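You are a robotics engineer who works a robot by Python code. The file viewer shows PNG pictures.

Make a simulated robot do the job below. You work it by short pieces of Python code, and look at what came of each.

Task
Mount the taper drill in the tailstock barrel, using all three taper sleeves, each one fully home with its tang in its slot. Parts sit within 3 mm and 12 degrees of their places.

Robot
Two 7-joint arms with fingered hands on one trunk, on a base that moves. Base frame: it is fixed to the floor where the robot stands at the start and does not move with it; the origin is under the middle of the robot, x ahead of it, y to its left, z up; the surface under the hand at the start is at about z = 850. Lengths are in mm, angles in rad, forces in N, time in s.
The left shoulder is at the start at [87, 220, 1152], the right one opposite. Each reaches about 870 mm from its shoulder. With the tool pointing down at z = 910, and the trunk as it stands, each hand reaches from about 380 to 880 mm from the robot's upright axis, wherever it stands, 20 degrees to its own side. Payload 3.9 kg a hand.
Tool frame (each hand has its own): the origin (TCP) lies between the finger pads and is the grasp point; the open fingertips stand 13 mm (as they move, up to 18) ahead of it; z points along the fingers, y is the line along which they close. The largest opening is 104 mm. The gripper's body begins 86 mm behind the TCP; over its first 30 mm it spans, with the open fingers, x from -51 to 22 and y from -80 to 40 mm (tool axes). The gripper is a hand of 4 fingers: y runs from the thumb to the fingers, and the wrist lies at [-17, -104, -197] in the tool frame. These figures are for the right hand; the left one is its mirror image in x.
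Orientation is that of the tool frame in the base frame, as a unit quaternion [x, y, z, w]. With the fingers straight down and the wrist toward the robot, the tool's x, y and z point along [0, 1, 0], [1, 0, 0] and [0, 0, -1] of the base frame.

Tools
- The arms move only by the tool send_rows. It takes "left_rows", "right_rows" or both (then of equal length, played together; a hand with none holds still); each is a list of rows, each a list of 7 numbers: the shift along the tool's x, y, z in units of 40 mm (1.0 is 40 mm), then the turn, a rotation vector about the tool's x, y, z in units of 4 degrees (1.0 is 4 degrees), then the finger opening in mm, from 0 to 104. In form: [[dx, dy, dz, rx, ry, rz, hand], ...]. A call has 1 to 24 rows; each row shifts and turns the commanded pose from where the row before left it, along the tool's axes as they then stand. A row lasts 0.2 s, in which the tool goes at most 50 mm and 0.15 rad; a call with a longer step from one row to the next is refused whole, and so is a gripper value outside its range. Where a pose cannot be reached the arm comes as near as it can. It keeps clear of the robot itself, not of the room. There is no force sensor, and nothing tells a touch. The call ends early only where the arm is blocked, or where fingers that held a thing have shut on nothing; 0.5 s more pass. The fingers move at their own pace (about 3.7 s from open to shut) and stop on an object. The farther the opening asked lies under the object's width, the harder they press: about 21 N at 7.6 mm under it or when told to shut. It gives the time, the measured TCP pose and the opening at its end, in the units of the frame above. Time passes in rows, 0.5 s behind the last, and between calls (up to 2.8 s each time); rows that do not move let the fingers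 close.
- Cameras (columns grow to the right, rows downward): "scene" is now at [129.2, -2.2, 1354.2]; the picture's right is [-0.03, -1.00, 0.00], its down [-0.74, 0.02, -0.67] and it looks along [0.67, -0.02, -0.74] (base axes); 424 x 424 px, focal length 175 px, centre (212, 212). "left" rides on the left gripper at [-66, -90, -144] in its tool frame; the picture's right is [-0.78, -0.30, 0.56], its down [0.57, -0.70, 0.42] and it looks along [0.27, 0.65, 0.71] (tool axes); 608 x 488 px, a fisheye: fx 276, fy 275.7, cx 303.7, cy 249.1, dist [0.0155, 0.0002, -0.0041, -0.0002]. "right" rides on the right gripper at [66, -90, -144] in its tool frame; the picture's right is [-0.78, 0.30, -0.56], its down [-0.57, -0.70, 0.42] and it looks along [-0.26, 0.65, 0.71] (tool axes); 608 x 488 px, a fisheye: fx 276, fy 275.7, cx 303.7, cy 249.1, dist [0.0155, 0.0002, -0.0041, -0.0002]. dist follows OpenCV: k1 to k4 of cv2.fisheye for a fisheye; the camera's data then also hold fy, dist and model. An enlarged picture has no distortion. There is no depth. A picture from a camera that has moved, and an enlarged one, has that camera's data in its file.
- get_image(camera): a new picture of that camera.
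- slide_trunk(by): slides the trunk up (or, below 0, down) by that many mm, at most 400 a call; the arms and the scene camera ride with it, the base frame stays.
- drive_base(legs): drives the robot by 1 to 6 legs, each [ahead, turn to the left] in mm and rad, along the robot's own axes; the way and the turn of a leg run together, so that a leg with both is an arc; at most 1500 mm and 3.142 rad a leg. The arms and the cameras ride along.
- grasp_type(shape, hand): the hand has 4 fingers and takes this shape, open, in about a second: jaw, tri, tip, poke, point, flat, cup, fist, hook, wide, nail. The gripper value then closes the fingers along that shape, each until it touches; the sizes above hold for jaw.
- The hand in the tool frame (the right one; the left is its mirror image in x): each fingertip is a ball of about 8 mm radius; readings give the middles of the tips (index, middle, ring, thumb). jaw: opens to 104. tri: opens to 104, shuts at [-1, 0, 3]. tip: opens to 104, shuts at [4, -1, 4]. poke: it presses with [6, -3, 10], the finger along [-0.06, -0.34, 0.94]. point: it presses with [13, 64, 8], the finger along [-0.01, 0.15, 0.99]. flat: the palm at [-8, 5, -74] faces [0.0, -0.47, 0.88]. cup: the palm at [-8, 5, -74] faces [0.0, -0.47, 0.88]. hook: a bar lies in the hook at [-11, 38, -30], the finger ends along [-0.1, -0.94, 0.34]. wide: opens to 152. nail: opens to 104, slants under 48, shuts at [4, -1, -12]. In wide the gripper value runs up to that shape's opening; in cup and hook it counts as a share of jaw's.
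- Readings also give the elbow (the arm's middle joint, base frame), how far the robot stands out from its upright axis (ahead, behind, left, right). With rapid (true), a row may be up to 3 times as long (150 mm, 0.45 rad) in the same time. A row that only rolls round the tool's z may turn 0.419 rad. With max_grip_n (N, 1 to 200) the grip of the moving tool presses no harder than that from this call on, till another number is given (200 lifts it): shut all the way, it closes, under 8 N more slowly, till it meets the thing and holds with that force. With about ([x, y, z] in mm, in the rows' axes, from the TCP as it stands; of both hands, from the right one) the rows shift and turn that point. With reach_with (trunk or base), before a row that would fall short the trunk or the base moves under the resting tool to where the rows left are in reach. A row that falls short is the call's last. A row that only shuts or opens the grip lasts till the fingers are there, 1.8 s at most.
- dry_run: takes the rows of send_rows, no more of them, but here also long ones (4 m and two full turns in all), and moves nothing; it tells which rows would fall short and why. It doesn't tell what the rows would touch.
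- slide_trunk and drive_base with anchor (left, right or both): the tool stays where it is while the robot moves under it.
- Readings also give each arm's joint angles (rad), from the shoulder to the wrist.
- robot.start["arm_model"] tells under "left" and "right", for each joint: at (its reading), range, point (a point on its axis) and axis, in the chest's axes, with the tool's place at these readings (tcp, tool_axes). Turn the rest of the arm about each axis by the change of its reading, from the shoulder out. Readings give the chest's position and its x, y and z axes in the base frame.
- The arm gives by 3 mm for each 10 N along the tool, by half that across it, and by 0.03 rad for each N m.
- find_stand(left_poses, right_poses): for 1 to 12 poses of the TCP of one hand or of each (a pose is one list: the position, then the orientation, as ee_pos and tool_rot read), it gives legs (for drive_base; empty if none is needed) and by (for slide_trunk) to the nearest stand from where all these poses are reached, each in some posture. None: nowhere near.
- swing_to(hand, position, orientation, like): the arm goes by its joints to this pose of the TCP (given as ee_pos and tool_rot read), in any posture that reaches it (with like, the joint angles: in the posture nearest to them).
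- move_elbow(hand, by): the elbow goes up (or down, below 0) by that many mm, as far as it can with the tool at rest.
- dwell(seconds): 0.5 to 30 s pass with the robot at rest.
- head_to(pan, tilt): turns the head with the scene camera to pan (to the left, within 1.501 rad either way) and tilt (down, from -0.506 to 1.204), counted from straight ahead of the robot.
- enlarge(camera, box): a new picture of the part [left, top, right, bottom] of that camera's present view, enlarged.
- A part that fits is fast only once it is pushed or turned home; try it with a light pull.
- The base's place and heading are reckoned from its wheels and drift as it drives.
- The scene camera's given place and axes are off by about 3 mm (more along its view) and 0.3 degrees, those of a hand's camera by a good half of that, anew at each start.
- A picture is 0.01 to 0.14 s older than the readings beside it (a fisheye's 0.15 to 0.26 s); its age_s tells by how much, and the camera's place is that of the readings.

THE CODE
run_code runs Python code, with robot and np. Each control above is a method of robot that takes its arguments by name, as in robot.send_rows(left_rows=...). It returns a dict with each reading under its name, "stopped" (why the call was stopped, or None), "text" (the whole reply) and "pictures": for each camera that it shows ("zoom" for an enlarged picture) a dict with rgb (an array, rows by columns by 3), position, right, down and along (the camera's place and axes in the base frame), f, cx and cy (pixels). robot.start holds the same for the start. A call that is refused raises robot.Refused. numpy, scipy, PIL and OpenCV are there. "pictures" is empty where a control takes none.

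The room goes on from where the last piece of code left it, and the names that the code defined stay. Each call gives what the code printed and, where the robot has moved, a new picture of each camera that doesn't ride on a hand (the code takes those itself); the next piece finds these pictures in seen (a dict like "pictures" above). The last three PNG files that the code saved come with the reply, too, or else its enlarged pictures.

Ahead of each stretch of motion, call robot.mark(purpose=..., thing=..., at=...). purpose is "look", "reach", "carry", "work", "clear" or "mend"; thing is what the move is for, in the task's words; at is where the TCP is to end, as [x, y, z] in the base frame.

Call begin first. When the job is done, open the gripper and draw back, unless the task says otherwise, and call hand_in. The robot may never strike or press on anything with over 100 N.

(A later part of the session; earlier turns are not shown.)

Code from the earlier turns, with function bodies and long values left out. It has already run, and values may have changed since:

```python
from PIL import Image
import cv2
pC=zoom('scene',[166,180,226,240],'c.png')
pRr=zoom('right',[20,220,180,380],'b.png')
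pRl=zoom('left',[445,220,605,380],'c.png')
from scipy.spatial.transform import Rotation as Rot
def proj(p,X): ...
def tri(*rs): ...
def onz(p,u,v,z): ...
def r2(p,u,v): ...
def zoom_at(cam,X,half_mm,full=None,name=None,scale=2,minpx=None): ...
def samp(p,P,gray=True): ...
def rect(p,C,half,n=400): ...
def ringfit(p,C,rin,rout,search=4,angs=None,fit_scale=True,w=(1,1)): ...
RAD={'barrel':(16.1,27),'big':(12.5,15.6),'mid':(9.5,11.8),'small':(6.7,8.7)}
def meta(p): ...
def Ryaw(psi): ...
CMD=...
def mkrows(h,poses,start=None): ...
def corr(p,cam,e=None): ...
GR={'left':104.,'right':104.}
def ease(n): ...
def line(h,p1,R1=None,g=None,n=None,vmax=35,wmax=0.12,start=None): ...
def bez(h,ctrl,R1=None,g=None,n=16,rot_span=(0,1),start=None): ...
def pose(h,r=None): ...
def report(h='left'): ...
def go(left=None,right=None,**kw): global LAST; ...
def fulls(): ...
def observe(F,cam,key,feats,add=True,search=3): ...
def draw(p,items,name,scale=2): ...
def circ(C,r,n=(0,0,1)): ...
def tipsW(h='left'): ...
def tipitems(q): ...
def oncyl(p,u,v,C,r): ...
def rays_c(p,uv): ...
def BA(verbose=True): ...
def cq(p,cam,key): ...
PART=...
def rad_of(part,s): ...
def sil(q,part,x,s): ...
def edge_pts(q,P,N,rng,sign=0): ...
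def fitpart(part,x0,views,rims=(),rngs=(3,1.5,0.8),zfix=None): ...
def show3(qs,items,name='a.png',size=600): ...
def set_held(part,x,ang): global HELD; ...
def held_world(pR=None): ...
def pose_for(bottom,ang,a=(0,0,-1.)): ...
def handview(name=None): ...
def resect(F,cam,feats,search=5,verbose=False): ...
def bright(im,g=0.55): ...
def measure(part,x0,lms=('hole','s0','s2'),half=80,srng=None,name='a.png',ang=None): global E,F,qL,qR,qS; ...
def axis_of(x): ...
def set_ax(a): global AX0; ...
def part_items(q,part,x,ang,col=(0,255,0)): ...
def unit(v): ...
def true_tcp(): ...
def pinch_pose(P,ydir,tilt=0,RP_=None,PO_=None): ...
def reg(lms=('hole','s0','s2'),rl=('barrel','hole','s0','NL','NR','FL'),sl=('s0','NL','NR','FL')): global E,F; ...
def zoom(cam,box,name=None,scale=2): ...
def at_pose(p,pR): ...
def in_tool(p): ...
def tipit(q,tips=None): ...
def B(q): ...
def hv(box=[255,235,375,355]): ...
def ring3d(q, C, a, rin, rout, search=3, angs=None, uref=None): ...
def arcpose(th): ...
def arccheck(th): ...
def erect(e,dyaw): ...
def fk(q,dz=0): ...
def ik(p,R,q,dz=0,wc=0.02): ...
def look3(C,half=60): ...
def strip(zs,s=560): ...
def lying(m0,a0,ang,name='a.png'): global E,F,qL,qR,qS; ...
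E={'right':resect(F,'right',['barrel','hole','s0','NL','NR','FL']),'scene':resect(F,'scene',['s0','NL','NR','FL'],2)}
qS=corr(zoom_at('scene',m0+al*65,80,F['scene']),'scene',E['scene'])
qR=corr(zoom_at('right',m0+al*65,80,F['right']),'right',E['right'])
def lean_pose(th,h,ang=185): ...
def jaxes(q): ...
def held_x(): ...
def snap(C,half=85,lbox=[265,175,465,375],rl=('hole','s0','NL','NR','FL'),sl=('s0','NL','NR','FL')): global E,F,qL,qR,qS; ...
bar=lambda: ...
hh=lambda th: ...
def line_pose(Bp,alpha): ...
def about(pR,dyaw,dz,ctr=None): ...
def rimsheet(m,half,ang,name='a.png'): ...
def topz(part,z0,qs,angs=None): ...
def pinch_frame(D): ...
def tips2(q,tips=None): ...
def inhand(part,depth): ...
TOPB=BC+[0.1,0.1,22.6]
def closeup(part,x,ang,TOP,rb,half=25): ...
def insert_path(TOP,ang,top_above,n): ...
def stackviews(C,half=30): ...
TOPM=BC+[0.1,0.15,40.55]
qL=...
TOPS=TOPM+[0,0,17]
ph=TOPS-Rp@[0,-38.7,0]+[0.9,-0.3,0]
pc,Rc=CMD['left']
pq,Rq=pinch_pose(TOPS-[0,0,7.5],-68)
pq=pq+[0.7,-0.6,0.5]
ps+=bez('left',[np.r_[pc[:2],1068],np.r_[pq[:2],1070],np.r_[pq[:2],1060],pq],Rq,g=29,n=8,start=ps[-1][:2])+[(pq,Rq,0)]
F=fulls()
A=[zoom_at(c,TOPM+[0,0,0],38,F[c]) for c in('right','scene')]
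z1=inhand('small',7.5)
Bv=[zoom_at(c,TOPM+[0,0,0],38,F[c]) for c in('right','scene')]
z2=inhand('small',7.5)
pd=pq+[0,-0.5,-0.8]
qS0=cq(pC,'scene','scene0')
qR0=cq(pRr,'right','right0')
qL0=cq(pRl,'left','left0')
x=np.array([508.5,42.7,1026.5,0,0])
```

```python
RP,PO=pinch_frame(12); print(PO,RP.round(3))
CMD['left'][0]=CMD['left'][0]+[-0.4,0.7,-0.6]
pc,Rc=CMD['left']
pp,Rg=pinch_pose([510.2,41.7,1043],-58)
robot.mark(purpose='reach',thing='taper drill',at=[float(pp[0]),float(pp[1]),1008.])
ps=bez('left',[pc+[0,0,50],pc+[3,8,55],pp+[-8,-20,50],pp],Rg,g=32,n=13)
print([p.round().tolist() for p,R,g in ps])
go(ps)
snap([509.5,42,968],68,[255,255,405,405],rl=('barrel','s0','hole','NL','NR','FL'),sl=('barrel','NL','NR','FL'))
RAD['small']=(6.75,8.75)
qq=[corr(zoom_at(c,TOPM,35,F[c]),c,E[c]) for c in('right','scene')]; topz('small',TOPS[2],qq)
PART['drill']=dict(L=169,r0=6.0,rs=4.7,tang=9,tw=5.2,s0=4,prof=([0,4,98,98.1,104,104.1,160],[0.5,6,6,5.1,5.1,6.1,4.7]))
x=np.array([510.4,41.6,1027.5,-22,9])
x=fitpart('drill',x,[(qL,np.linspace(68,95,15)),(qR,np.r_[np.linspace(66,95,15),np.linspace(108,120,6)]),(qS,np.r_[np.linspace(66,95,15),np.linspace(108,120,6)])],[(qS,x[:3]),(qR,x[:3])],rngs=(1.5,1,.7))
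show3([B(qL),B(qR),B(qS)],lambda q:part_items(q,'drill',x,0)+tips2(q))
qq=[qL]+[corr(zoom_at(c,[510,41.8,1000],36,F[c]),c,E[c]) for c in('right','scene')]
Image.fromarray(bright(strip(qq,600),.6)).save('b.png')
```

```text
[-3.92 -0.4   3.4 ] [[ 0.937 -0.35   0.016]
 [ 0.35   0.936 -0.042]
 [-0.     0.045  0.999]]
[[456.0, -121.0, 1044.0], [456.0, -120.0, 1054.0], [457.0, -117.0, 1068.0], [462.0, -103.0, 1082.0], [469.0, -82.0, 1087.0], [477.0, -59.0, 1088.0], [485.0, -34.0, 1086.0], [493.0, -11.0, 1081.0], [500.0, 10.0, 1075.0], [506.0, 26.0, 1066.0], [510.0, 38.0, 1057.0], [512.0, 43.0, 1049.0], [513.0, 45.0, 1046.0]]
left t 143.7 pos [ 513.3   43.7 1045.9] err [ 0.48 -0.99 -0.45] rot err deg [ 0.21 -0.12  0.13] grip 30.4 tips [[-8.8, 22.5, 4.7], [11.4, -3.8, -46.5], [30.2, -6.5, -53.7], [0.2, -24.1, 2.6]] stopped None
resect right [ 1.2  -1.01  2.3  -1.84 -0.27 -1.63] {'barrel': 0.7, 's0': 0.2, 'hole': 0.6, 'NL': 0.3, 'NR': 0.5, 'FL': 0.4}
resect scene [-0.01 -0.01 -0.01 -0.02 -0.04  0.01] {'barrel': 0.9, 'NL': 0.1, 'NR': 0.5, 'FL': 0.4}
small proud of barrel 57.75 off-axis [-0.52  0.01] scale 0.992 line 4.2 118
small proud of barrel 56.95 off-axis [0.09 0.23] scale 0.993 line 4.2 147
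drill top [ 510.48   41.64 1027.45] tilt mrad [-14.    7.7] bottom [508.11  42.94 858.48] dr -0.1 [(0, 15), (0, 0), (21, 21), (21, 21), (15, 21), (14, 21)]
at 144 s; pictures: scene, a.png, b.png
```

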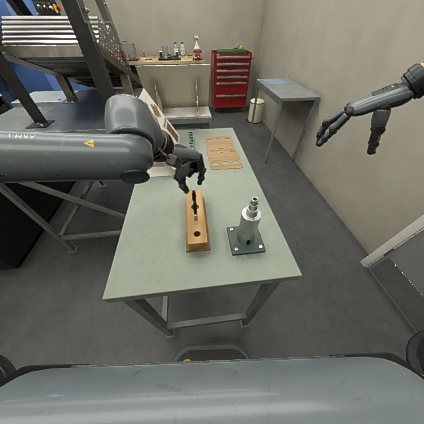

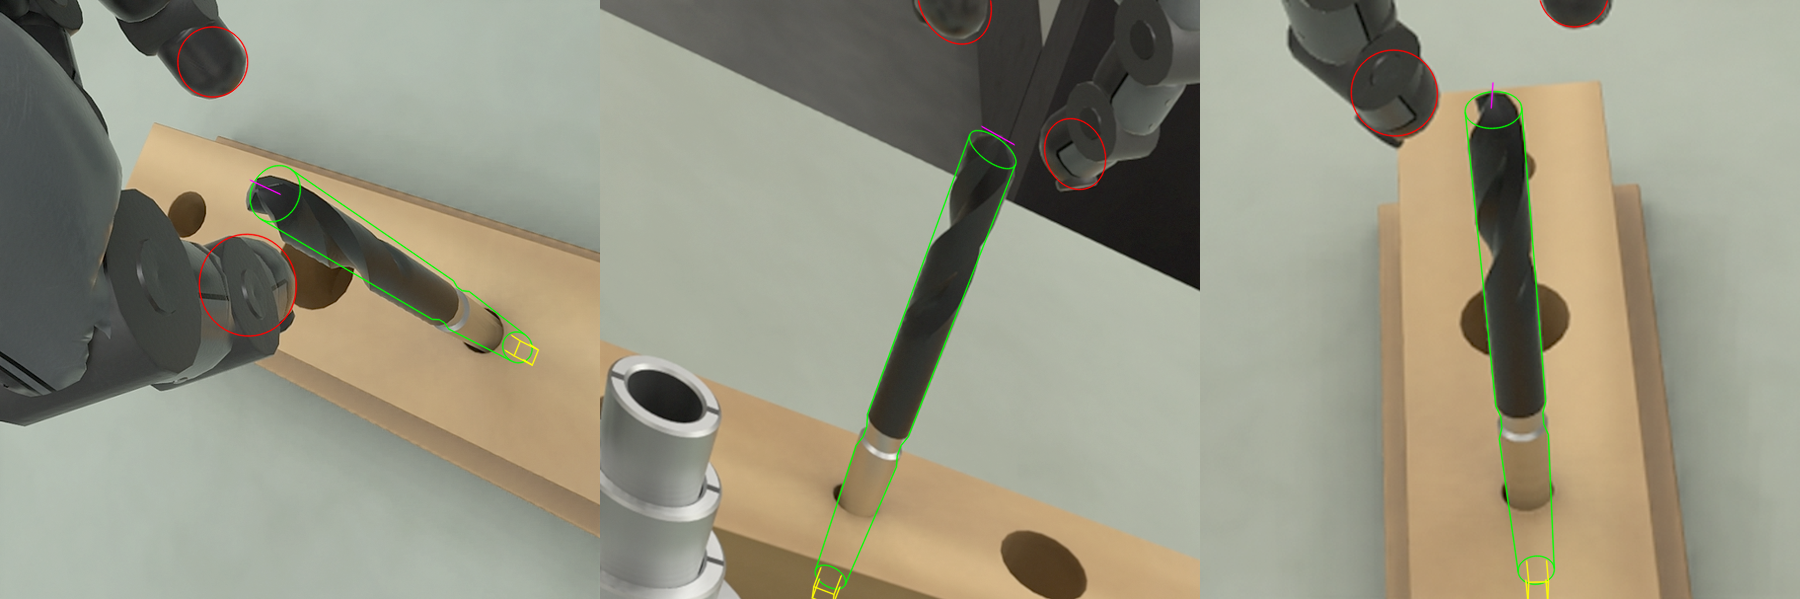

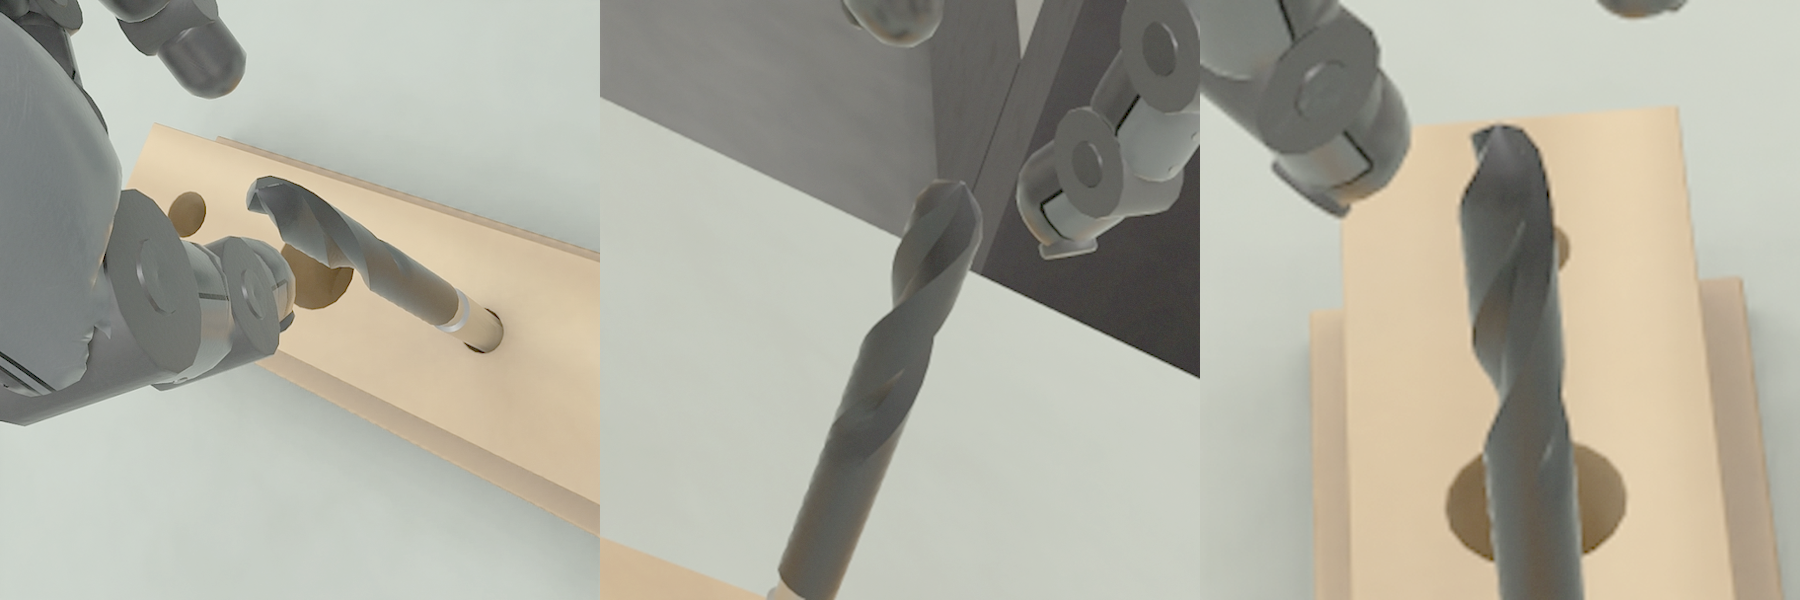

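```python
xd=x.copy(); ad=axis_of(x)
E['left']=resect(F,'left',['hole','barrel','FL','NL','s0'],search=4,verbose=True); pt,Rt=true_tcp(); print('true-cmd',pt-CMD['left'][0],np.degrees(Rot.from_matrix(Rt@CMD['left'][1].T).as_rotvec()))
qL2=corr(zoom('left',[300,280,380,360]),'left',E['left'])
ims=[]
for q in(qL2,qq[1],qq[2]):
    v=q['position']-xd[:3]; az=np.degrees(np.arctan2(v[1],v[0]))
    A_,S_=np.meshgrid(np.radians(az+np.linspace(-90,90,360)),np.linspace(0,70,700))
    P=xd[:3]+S_[...,None]*ad+6*np.stack([np.cos(A_),np.sin(A_),0*A_],-1)
    im=np.ascontiguousarray(bright(samp(q,P,False),.4))
    for t in(-58,122,-238,302):
        c=int((t-az+90)*2)
        if 0<c<360: cv2.line(im,(c,0),(c,699),(255,0,0),1)
    for s in range(0,70,10): cv2.putText(im,str(s),(2,s*10+12),0,.45,(0,0,255))
    ims.append(im); print(az)
Image.fromarray(np.hstack(ims+[draw(B(qL2),part_items(qL2,'drill',xd,0),None,701/608)[:700]])).save('a.png')
```

```text
left hole [1.11 0.12 0.  ] 0.999 37
left barrel [ 1.76 -0.61  0.  ] 1.015 29
left FL [ 1.67 -0.48  0.  ] 1.002 234
left NL [2.16 0.1  0.  ] 1.042 43
left s0 [-3.53 -2.61  0.  ] 0.96 4
resect left [ 0.57  0.13 -0.4   0.33  2.15  4.06] {'hole': 0.3, 'FL': 0.4}
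true-cmd [-0.64120859 -2.00223059 -0.1576846 ] [ 0.22552598 -0.07212873 -0.14973051]
175.83071828912017
-97.93432631943271
-173.62962558302516
at 144 s; pictures: a.png
```

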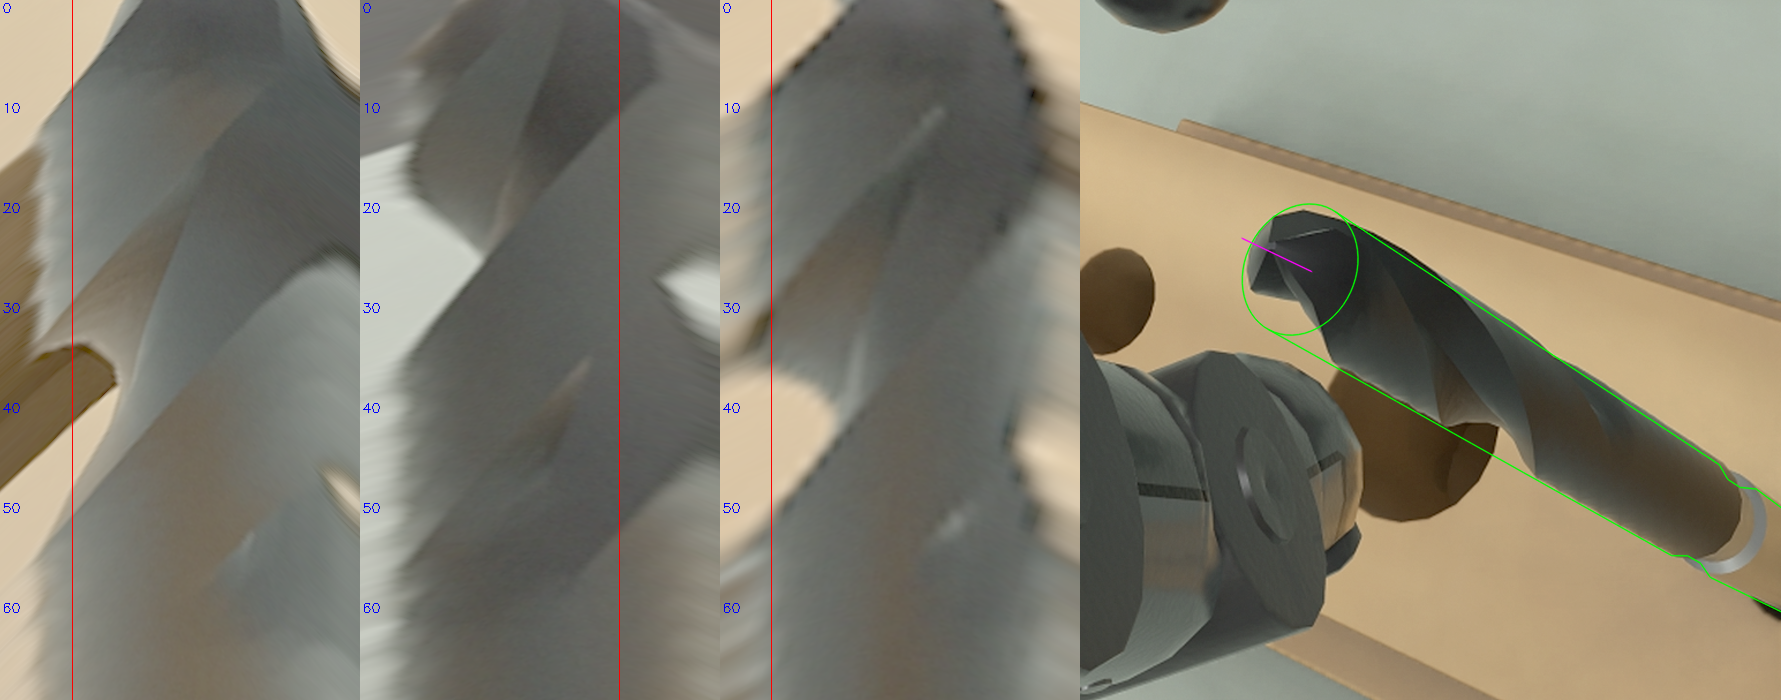

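```python
CMD['left'][0]=CMD['left'][0]+[-0.2,-1.2,0]
G=xd[:3]+ad*21; pg,Rg=pinch_pose(G,-58)
go(line('left',pg,Rg,g=20,n=5))
snap(G,26,[280,265,350,335],rl=('barrel','s0','hole','NL','NR','FL'),sl=('barrel','NL','NR','FL'))
T=[[-8.3,17.4,4.2],[0,-18.5,2.8]]; pc,Rc=CMD['left']
its=lambda q:part_items(q,'drill',xd,0)[:3]+tips2(q,T)+[(circ(G,6),(0,255,255)),([pc+Rc@t for t in np.array(T)],(255,0,0))]
def B2(q): q=dict(q); q['rgb']=bright(q['rgb'],.5); return q
show3([B2(qL),B2(qR),B2(qS)],its,size=640)
```

```text
left t 145.0 pos [ 514.7   46.5 1011.2] err [1.89 1.7  1.39] rot err deg [ 0.06 -0.07  0.13] grip 19.7 tips [[-7.6, 17.5, 3.6], [11.1, -3.3, -45.8], [30.2, -6.5, -53.7], [0.6, -17.6, 2.9]] stopped None
resect right [ 1.26 -0.87  2.41 -1.93 -0.36 -1.62] {'barrel': 0.7, 's0': 0.2, 'hole': 0.6, 'NL': 0.3, 'NR': 0.5, 'FL': 0.5}
resect scene [ 0.01 -0.01 -0.02 -0.01  0.04  0.  ] {'barrel': 1.0, 'NL': 0.2, 'NR': 0.5, 'FL': 0.4}
at 145 s; pictures: scene, a.png
```

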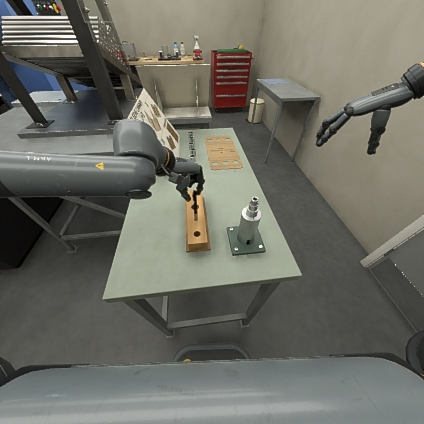

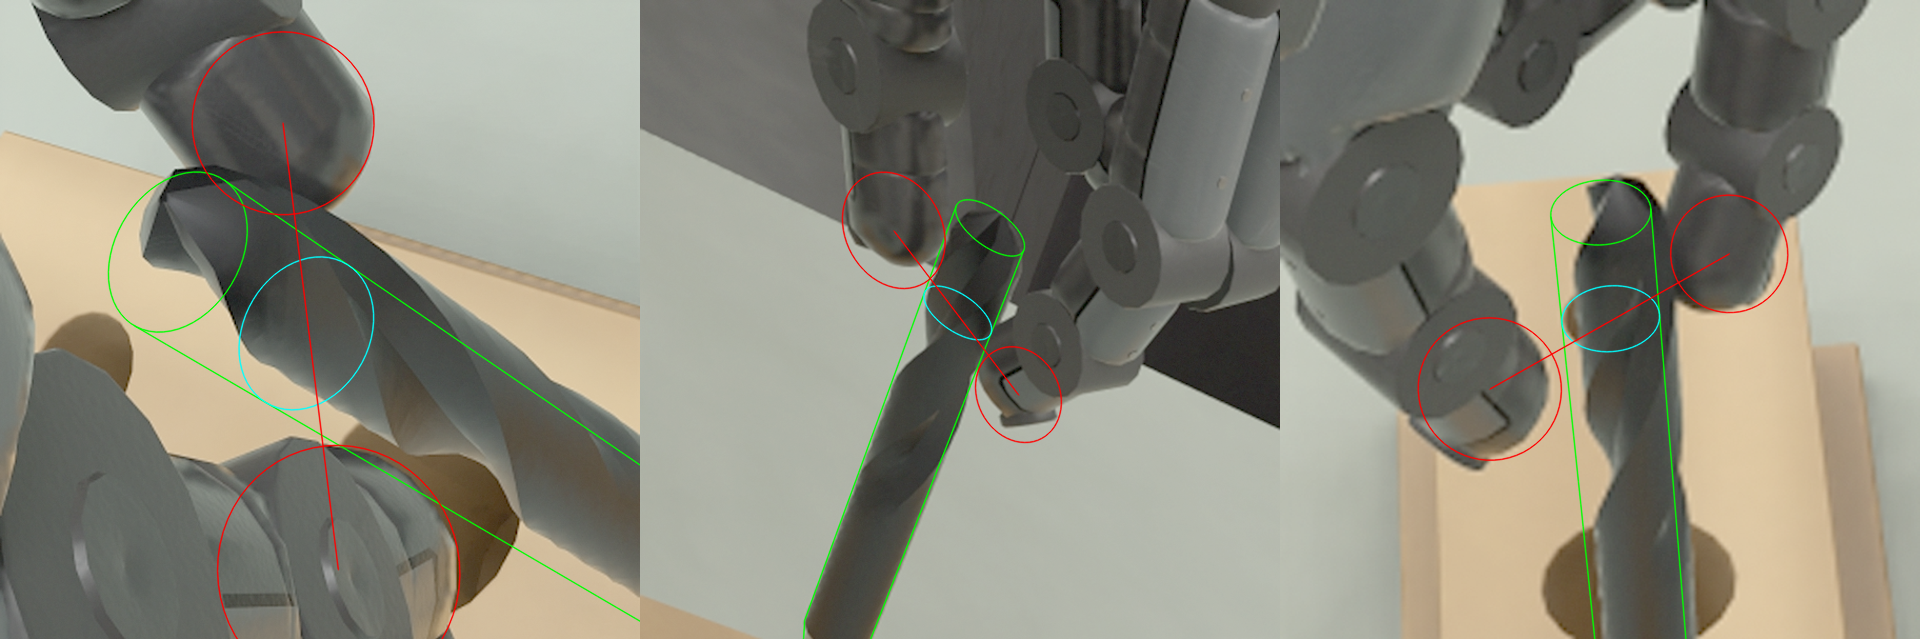

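```python
CMD['left'][0]=CMD['left'][0]+[-0.6,1.2,1.0]
G=G+[0.1,-1.6,0]; pg,Rg=pinch_pose(G,-58)
go(line('left',pg,n=2)+[(pg,Rg,0)],max_grip_n=14)
def dviews(C,half=30): return [zoom('left',[280,265,350,335]),zoom_at('right',C,half,F['right']),zoom_at('scene',C,half,F['scene'])]
V1=dviews(G)
LAST=robot.dwell(seconds=2); report()
V2=dviews(G)
Image.fromarray(bright(np.vstack([strip(V1),strip(V2)]),.75)).save('a.png')
```

```text
left t 146.7 pos [ 512.7   43.1 1008.3] err [-0.21 -0.1  -1.51] rot err deg [ 0.11 -0.17  0.13] grip 2.3 tips [[-6.9, 1.2, 2.1], [11.0, -2.7, -49.7], [29.6, -6.8, -58.4], [0.8, -7.8, 2.0]] stopped None
left t 148.7 pos [ 510.9   43.9 1009.2] err [-2.01  0.7  -0.61] rot err deg [ 0.11 -0.17  0.13] grip 0.5 tips [[-7.4, -2.0, 1.1], [11.6, -1.7, -56.4], [30.1, -5.8, -63.9], [3.8, -5.9, 2.1]] stopped None
at 149 s; pictures: scene, a.png
```

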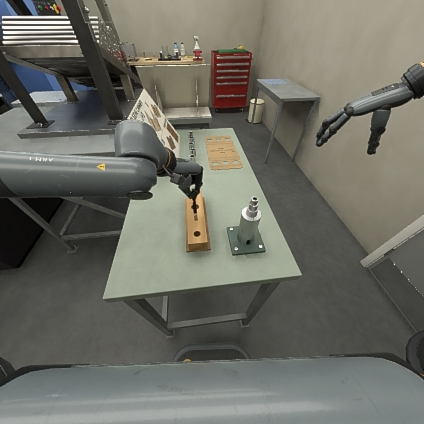

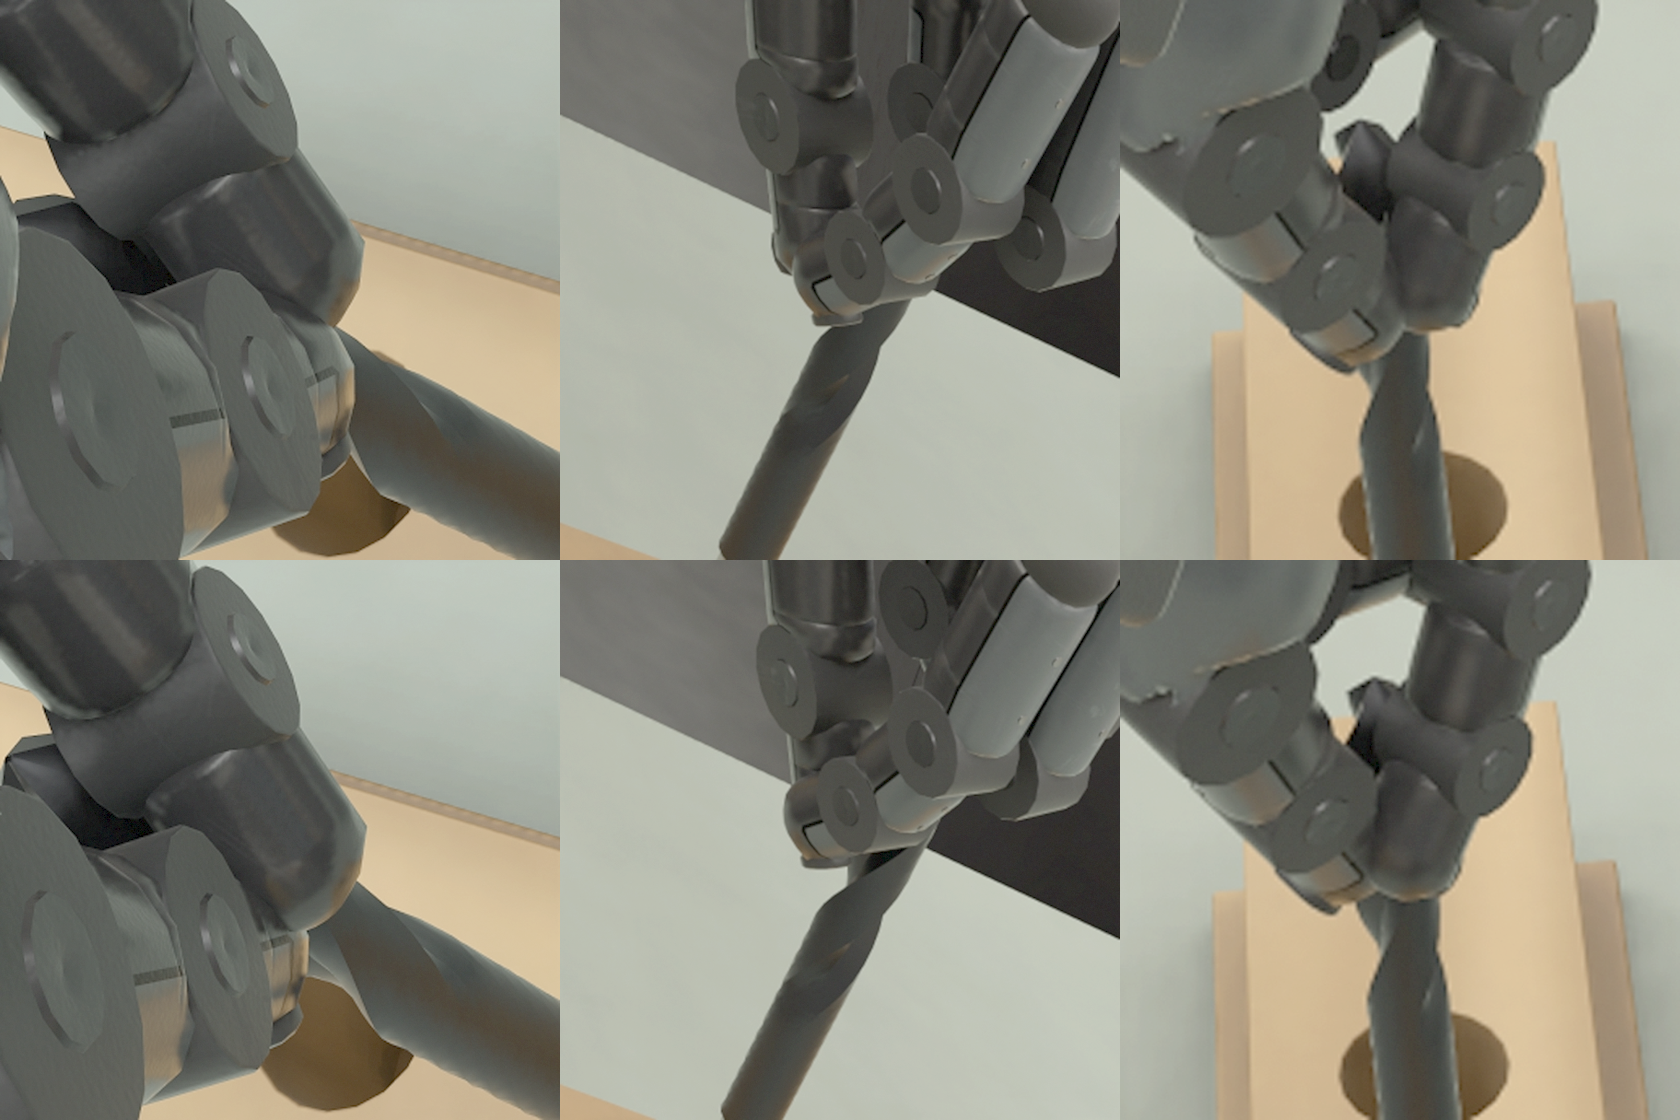

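```python
robot.mark(purpose='mend',thing='taper drill',at=[float(v) for v in pg])
go([(pg,Rg,24)]+line('left',pg+[0,0,17],g=34,n=3))
LAST=robot.grasp_type(shape='tri',hand='left'); GR['left']=104; report()
snap([510,42,968],68,[255,255,405,405],rl=('barrel','s0','hole','NL','NR','FL'),sl=('barrel','NL','NR','FL'))
def fitdrill(x0,rngs=(3,1.5,1,.7),extra=np.linspace(108,120,6),left=False):
    s=np.r_[np.linspace(62,95,18),extra]
    return fitpart('drill',x0,[(qR,s),(qS,s)],[],rngs=rngs,zfix=x0[2])
show3([B(qL),B(qR),B(qS)],lambda q:part_items(q,'drill',xd,0))
```

```text
left t 150.5 pos [ 513.7   43.3 1025.8] err [ 0.79  0.1  -1.01] rot err deg [ 0.06 -0.07  0.13] grip 31.8 tips [[-9.1, 24.0, 4.3], [11.1, -4.2, -45.8], [30.2, -6.3, -53.6], [-0.3, -24.6, 2.6]] stopped None
left t 151.4 pos [ 513.6   43.7 1025.8] err [ 0.69  0.5  -1.01] rot err deg [ 0.21 -0.12  0.13] grip 101.9 tips [[-12.5, 58.5, 2.6], [10.4, 55.1, 3.3], [30.2, -6.3, -53.6], [0.2, -58.8, 1.2]] stopped None
resect right [ 0.54 -0.66  0.08 -2.23 -1.24 -1.84] {'barrel': 0.9, 's0': 0.3, 'hole': 0.1, 'NL': 0.1, 'NR': 0.7, 'FL': 0.4}
resect scene [-0.   -0.01 -0.02 -0.03 -0.04  0.02] {'barrel': 1.0, 'NL': 0.2, 'NR': 0.5, 'FL': 0.5}
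at 151 s; pictures: scene, a.png
```

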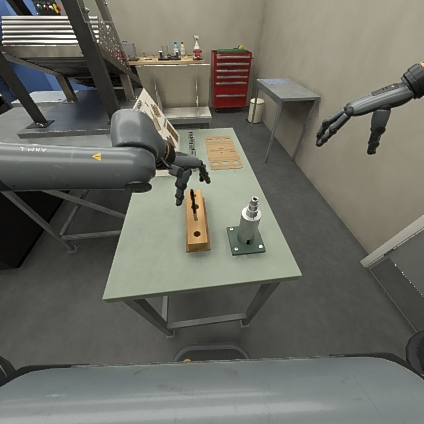

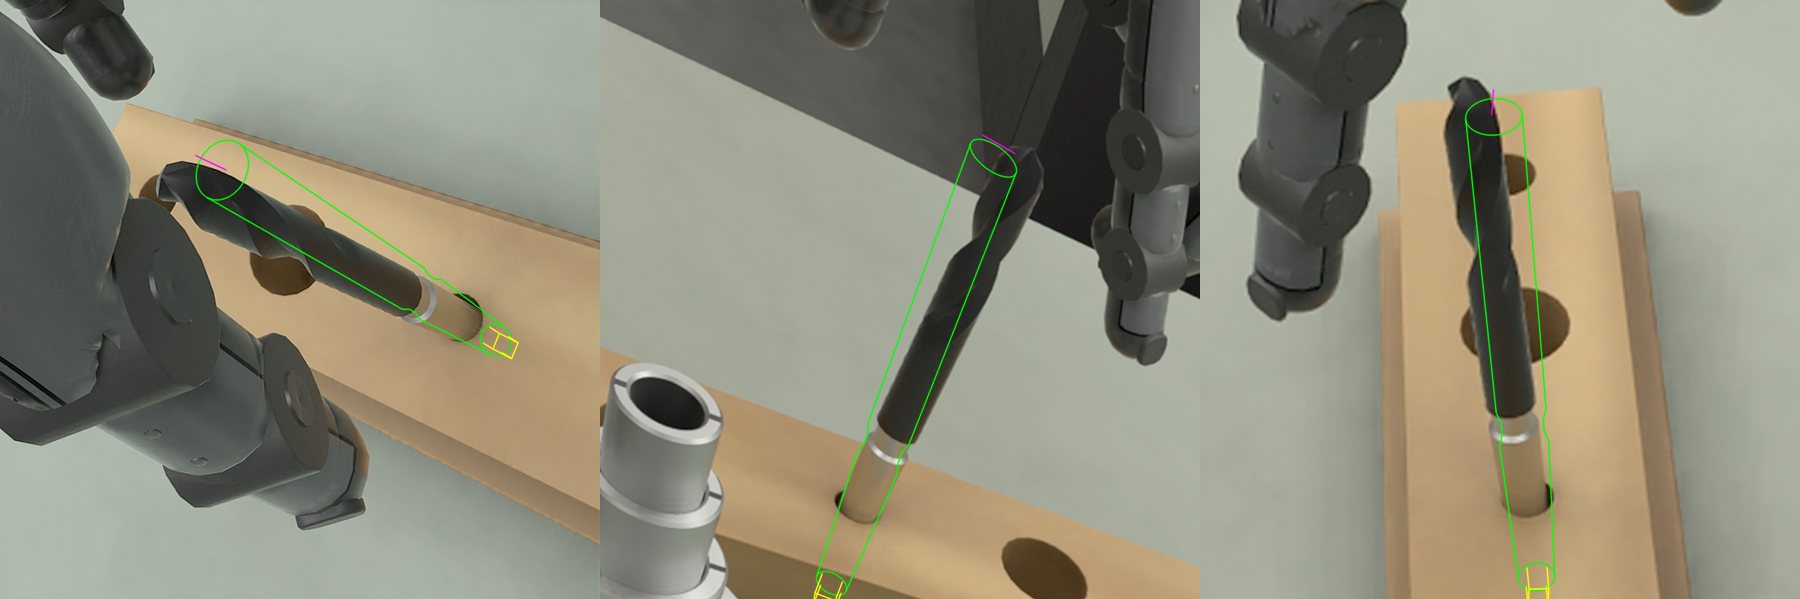

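```python
xd2=fitdrill([517.5,47,1027,-65,-35],rngs=(5,3,1.5,1,.7))
Image.fromarray(np.vstack([np.hstack([draw(B(q),it(q),None,600/q['rgb'].shape[0])[:595,:595] for q in (qL,qR,qS)]) for it in (lambda q:[],lambda q:part_items(q,'drill',xd2,0))])).save('a.png')
print(LAST['text'])
```

```text
drill top [ 518.83   47.52 1027.  ] tilt mrad [-80.9 -28.1] bottom [505.22  42.79 858.62] dr -0.09 [(24, 24), (24, 24), (17, 24), (12, 24)]
clock: 151.4
left_ee_pos: [513.6, 43.7, 1025.8]
left_tool_rot: [0.896, 0.443, 0.004, 0.021]
left_grip_width: 101.9
left_shape: tri
left_fingertips: [[-12.5, 58.5, 2.6], [10.4, 55.1, 3.3], [30.2, -6.3, -53.6], [0.2, -58.8, 1.2]]
left_joint angles: [1.693, 1.332, -1.527, 2.323, 1.276, -0.831, 0.897]
left_elbow: [262.2, 431.1, 1254.8]
right_ee_pos: [549.9, -359.9, 1136.3]
right_tool_rot: [0.242, 0.97, -0.002, 0.002]
right_grip_width: 103.8
right_shape: jaw
right_fingertips: [[11.2, 58.8, 3.6], [-11.8, 60.1, 3.8], [-35.1, 60.2, -0.1], [0.4, -60.2, 0.9]]
right_joint angles: [0.963, 1.52, -0.417, 1.59, 2.091, -1.546, -0.627]
right_elbow: [192.9, -485.1, 1191.9]
trunk travel left (down, up): [-597.0, 343.0]
robot x, y, heading: [4.6, -1.4, 0.006]
stands out: [622.0, 235.0, 505.0, 551.0]
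chest position: [0.3, 0.1, 1143.3]
chest axes: [[1.0, 0.0, -0.0002], [0.0, 1.0, 0.0001], [0.0002, -0.0001, 1.0]]
head pan, tilt: [-0.028, 0.834]
at 151 s; pictures: a.png
```

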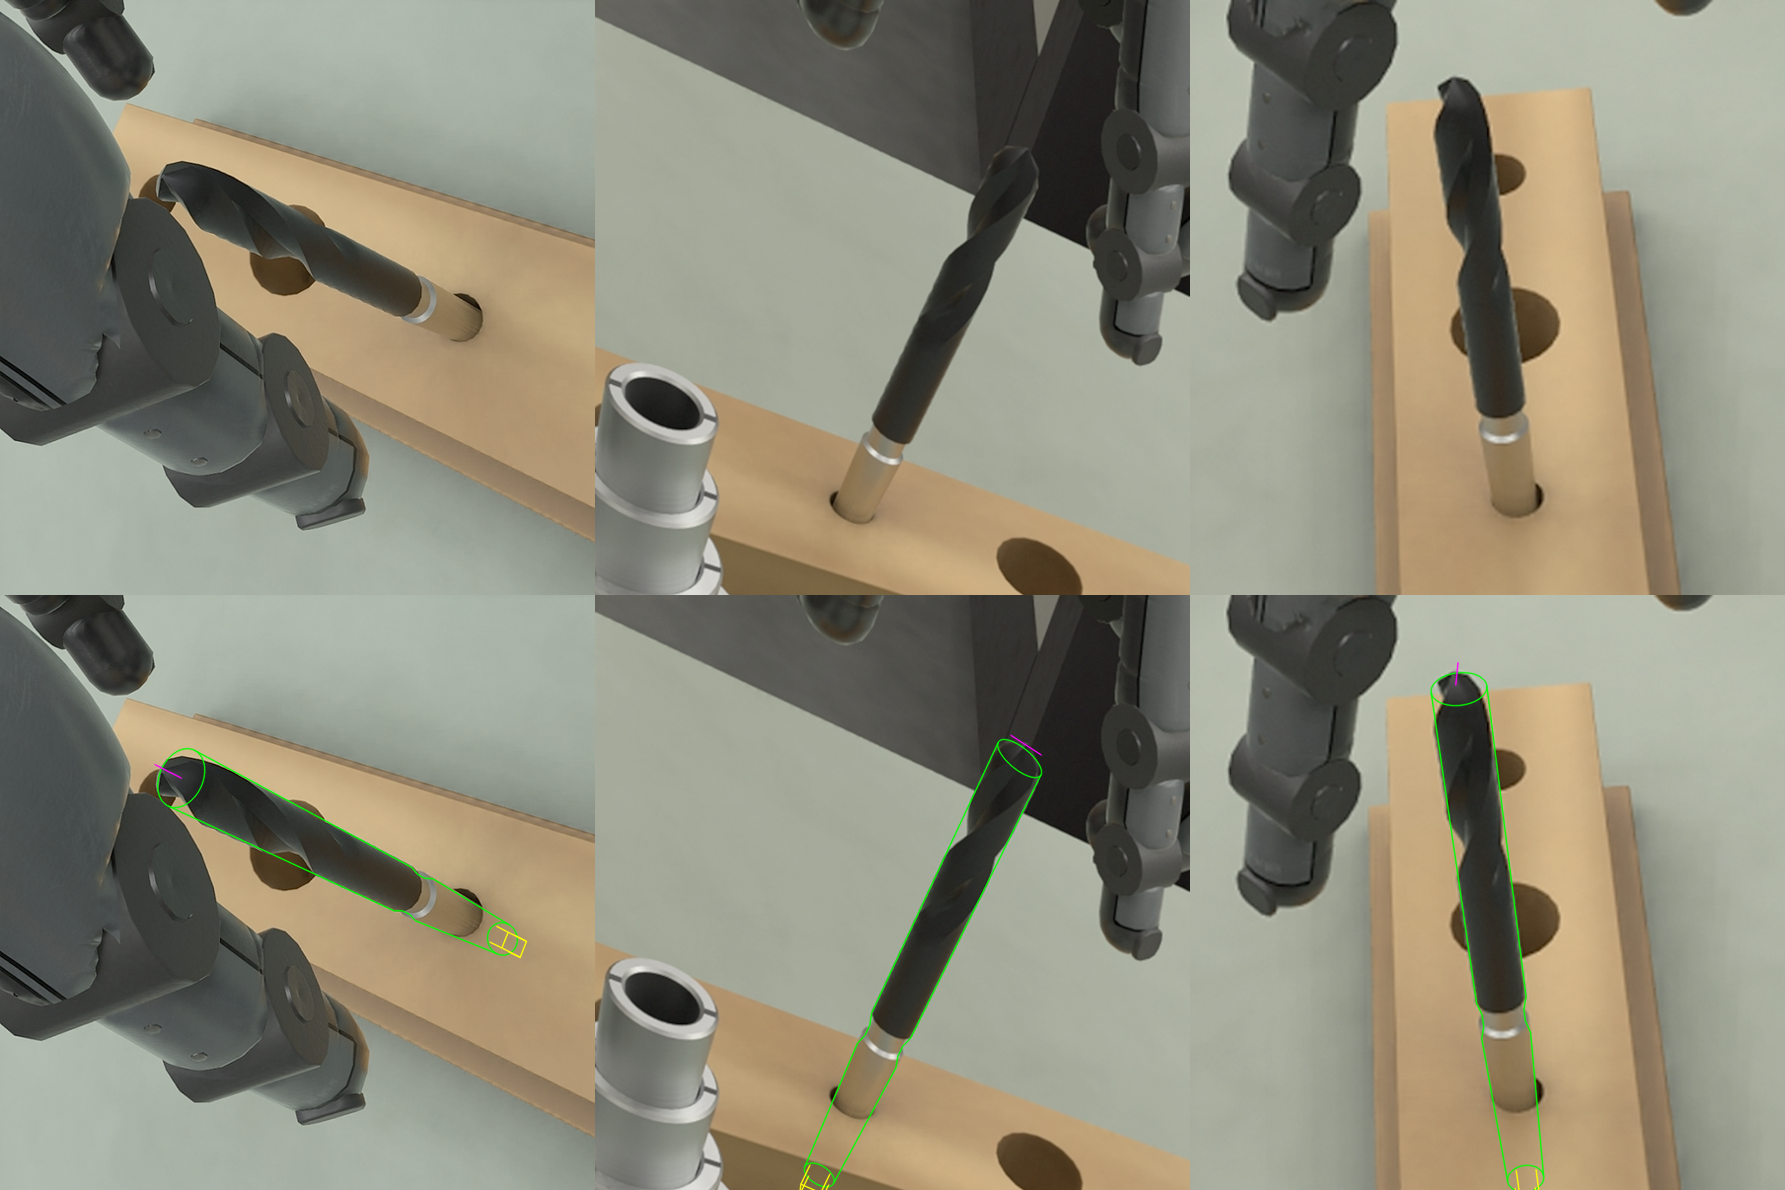

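```python
Rd=Ryaw(np.radians(-38)) if abs(Ryaw(-38)[0,1]-np.cos(np.radians(38)))>1e-3 else Ryaw(-38)
print(Rd.round(3))
G=xd2[:3]+axis_of(xd2)*21
pd_=G-Rd@np.array([1.7,1.7,3.4]); print(G,pd_)
robot.mark(purpose='mend',thing='taper drill',at=[float(v) for v in pd_])
ps=line('left',pd_,Rd,28,n=8); ps+=[ps[-1]]*5
go(ps,max_grip_n=10)
print(LAST['left_fingertips'],LAST['left_grip_width'])
snap(np.array([512,44,975.]),half=85,rl=('barrel','s0','hole','NL','NR','FL'),sl=('NL','NR','FL'))
qs=dviews(G,35)
Image.fromarray(np.vstack([np.hstack([draw(B(q),[],None,600/q['rgb'].shape[0])[:595,:595] for q in qq]) for qq in ((qL,qR,qS),qs)])).save('a.png')
```

```text
[[ 0.616  0.788  0.   ]
 [ 0.788 -0.616  0.   ]
 [ 0.     0.    -1.   ]]
[ 517.14211657   46.93598372 1006.07656514] [ 514.75587378   46.64298995 1009.47656514]
left t 154.2 pos [ 515.4   46.6 1008.6] err [ 0.64 -0.04 -0.88] rot err deg [ 0.25 -0.26  0.21] grip 28.1 tips [[-9.4, 22.3, 3.5], [11.4, 20.4, 2.7], [30.2, -6.3, -53.6], [0.3, -23.5, 3.1]] stopped None
[[-9.4, 22.3, 3.5], [11.4, 20.4, 2.7], [30.2, -6.3, -53.6], [0.3, -23.5, 3.1]] 28.1
resect right [ 0.52 -0.64  0.14 -2.35 -1.26 -1.84] {'barrel': 0.8, 's0': 0.3, 'hole': 0.0, 'NL': 0.2, 'NR': 0.6, 'FL': 0.3}
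resect scene [-0.    0.01 -0.   -0.07 -0.03  0.01] {'NL': 0.2, 'NR': 0.1, 'FL': 0.2}
at 154 s; pictures: scene, a.png
```

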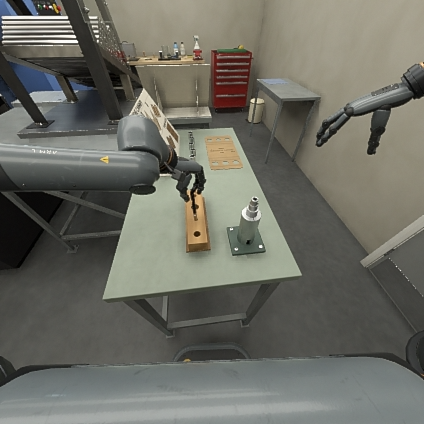

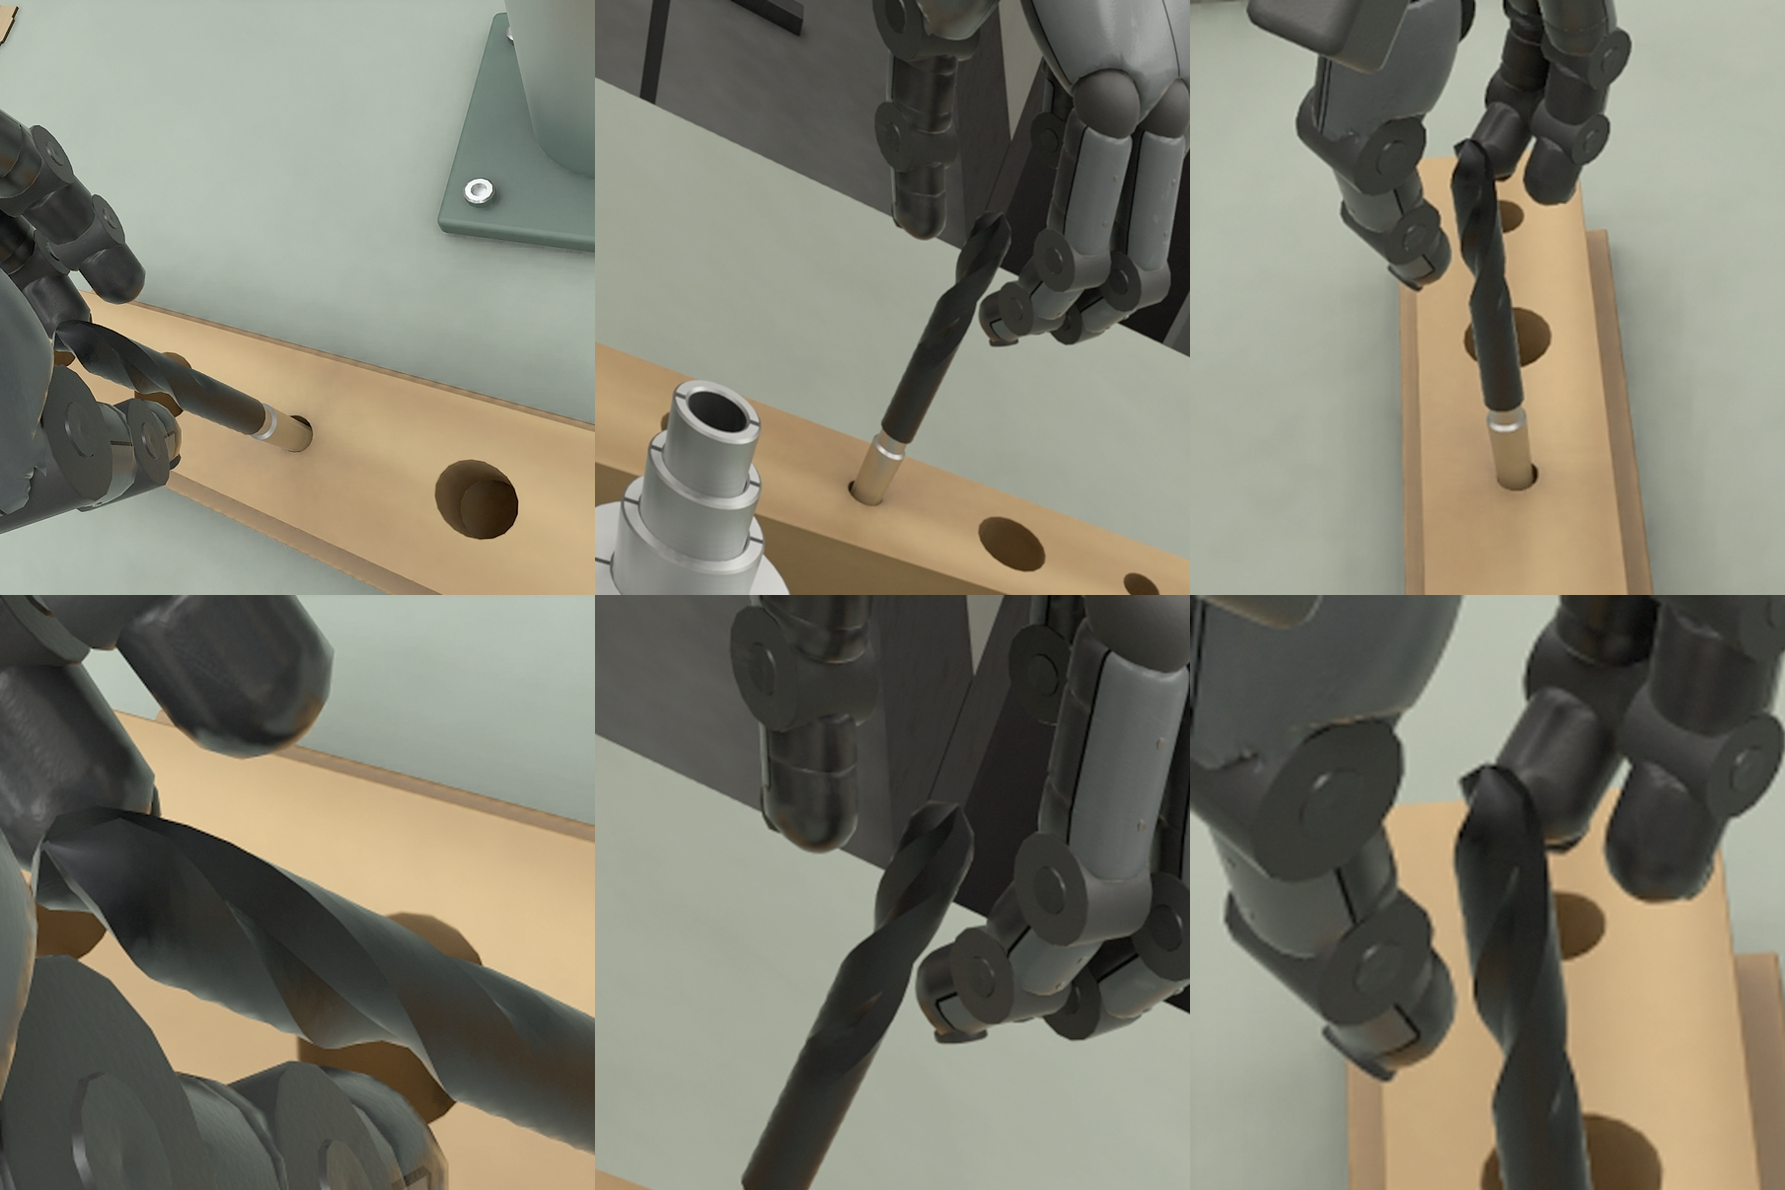

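```python
def tipitems(q,idx=(0,1,3)):
    p,R=CMD['left']; it=[]
    for i in idx:
        c=p+R@np.array(LAST['left_fingertips'][i]); d=c-q['position']; d/=np.linalg.norm(d)
        it.append((circ(c,8,d),(255,0,0)))
    return it
qs=[at_pose(zoom('left',[255,245,365,355]),CMD['left']),corr(zoom_at('right',G,40,F['right']),'right',E['right']),corr(zoom_at('scene',G,40,F['scene']),'scene',E['scene'])]
xd2=fitdrill(xd2)
Image.fromarray(np.hstack([draw(B(q),tipitems(q)+part_items(q,'drill',xd2,0)+[(circ(G,6,axis_of(xd2)),(0,255,255))],None,600/q['rgb'].shape[0])[:595,:595] for q in qs])).save('a.png')
```

```text
drill top [ 518.81   47.64 1027.  ] tilt mrad [-81.8 -29.2] bottom [505.04  42.73 858.63] dr -0.16 [(24, 24), (24, 24), (17, 24), (13, 24)]
at 154 s; pictures: a.png
```

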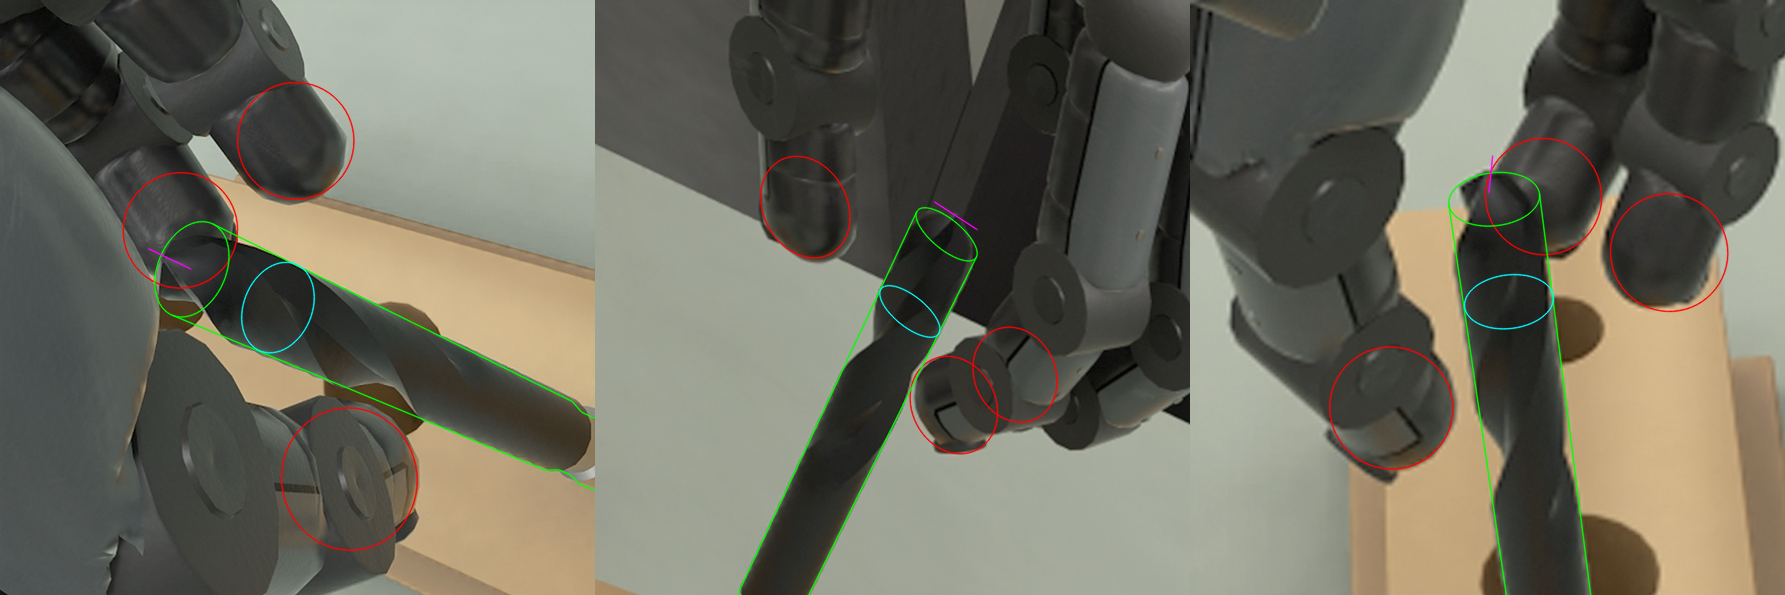

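```python
robot.mark(purpose='reach',thing='taper drill',at=[float(v) for v in pd_])
p,R=CMD['left']
go([(p,R,0)]*8,max_grip_n=10)
snap(np.array([512,44,975.]),half=85,rl=('barrel','s0','hole','NL','NR','FL'),sl=('NL','NR','FL'))
xd2=fitdrill(xd2)
qs=[at_pose(zoom('left',[255,245,365,355]),CMD['left']),corr(zoom_at('right',G,40,F['right']),'right',E['right']),corr(zoom_at('scene',G,40,F['scene']),'scene',E['scene'])]
Image.fromarray(np.vstack([np.hstack([draw(B(q),it(q),None,600/q['rgb'].shape[0])[:595,:595] for q in qs]) for it in (lambda q:[],lambda q:tipitems(q)+part_items(q,'drill',xd2,0))])).save('a.png')
print(R.T@(xd2[:3]+axis_of(xd2)*21-p))
```

```text
left t 157.9 pos [ 515.1   46.3 1008.2] err [ 0.34 -0.34 -1.28] rot err deg [ 0.25 -0.26  0.21] grip 3.5 tips [[-7.9, 9.4, 3.7], [11.2, 9.5, 3.9], [30.2, -3.9, -64.7], [0.3, -10.4, 3.4]] stopped None
resect right [ 0.65 -0.3   0.4  -1.81 -1.67 -1.35] {'barrel': 0.7, 's0': 0.1, 'hole': 0.2, 'NL': 0.1, 'NR': 0.4, 'FL': 0.9}
resect scene [-0.01  0.    0.   -0.02 -0.06  0.01] {'NL': 0.2, 'NR': 0.2, 'FL': 0.3}
drill top [ 519.26   47.42 1027.  ] tilt mrad [-85.5 -28.5] bottom [504.87  42.63 858.68] dr -0.18 [(24, 24), (24, 24), (17, 24), (12, 24)]
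[1.81757931 2.02807917 3.39181872]
at 158 s; pictures: scene, a.png
```

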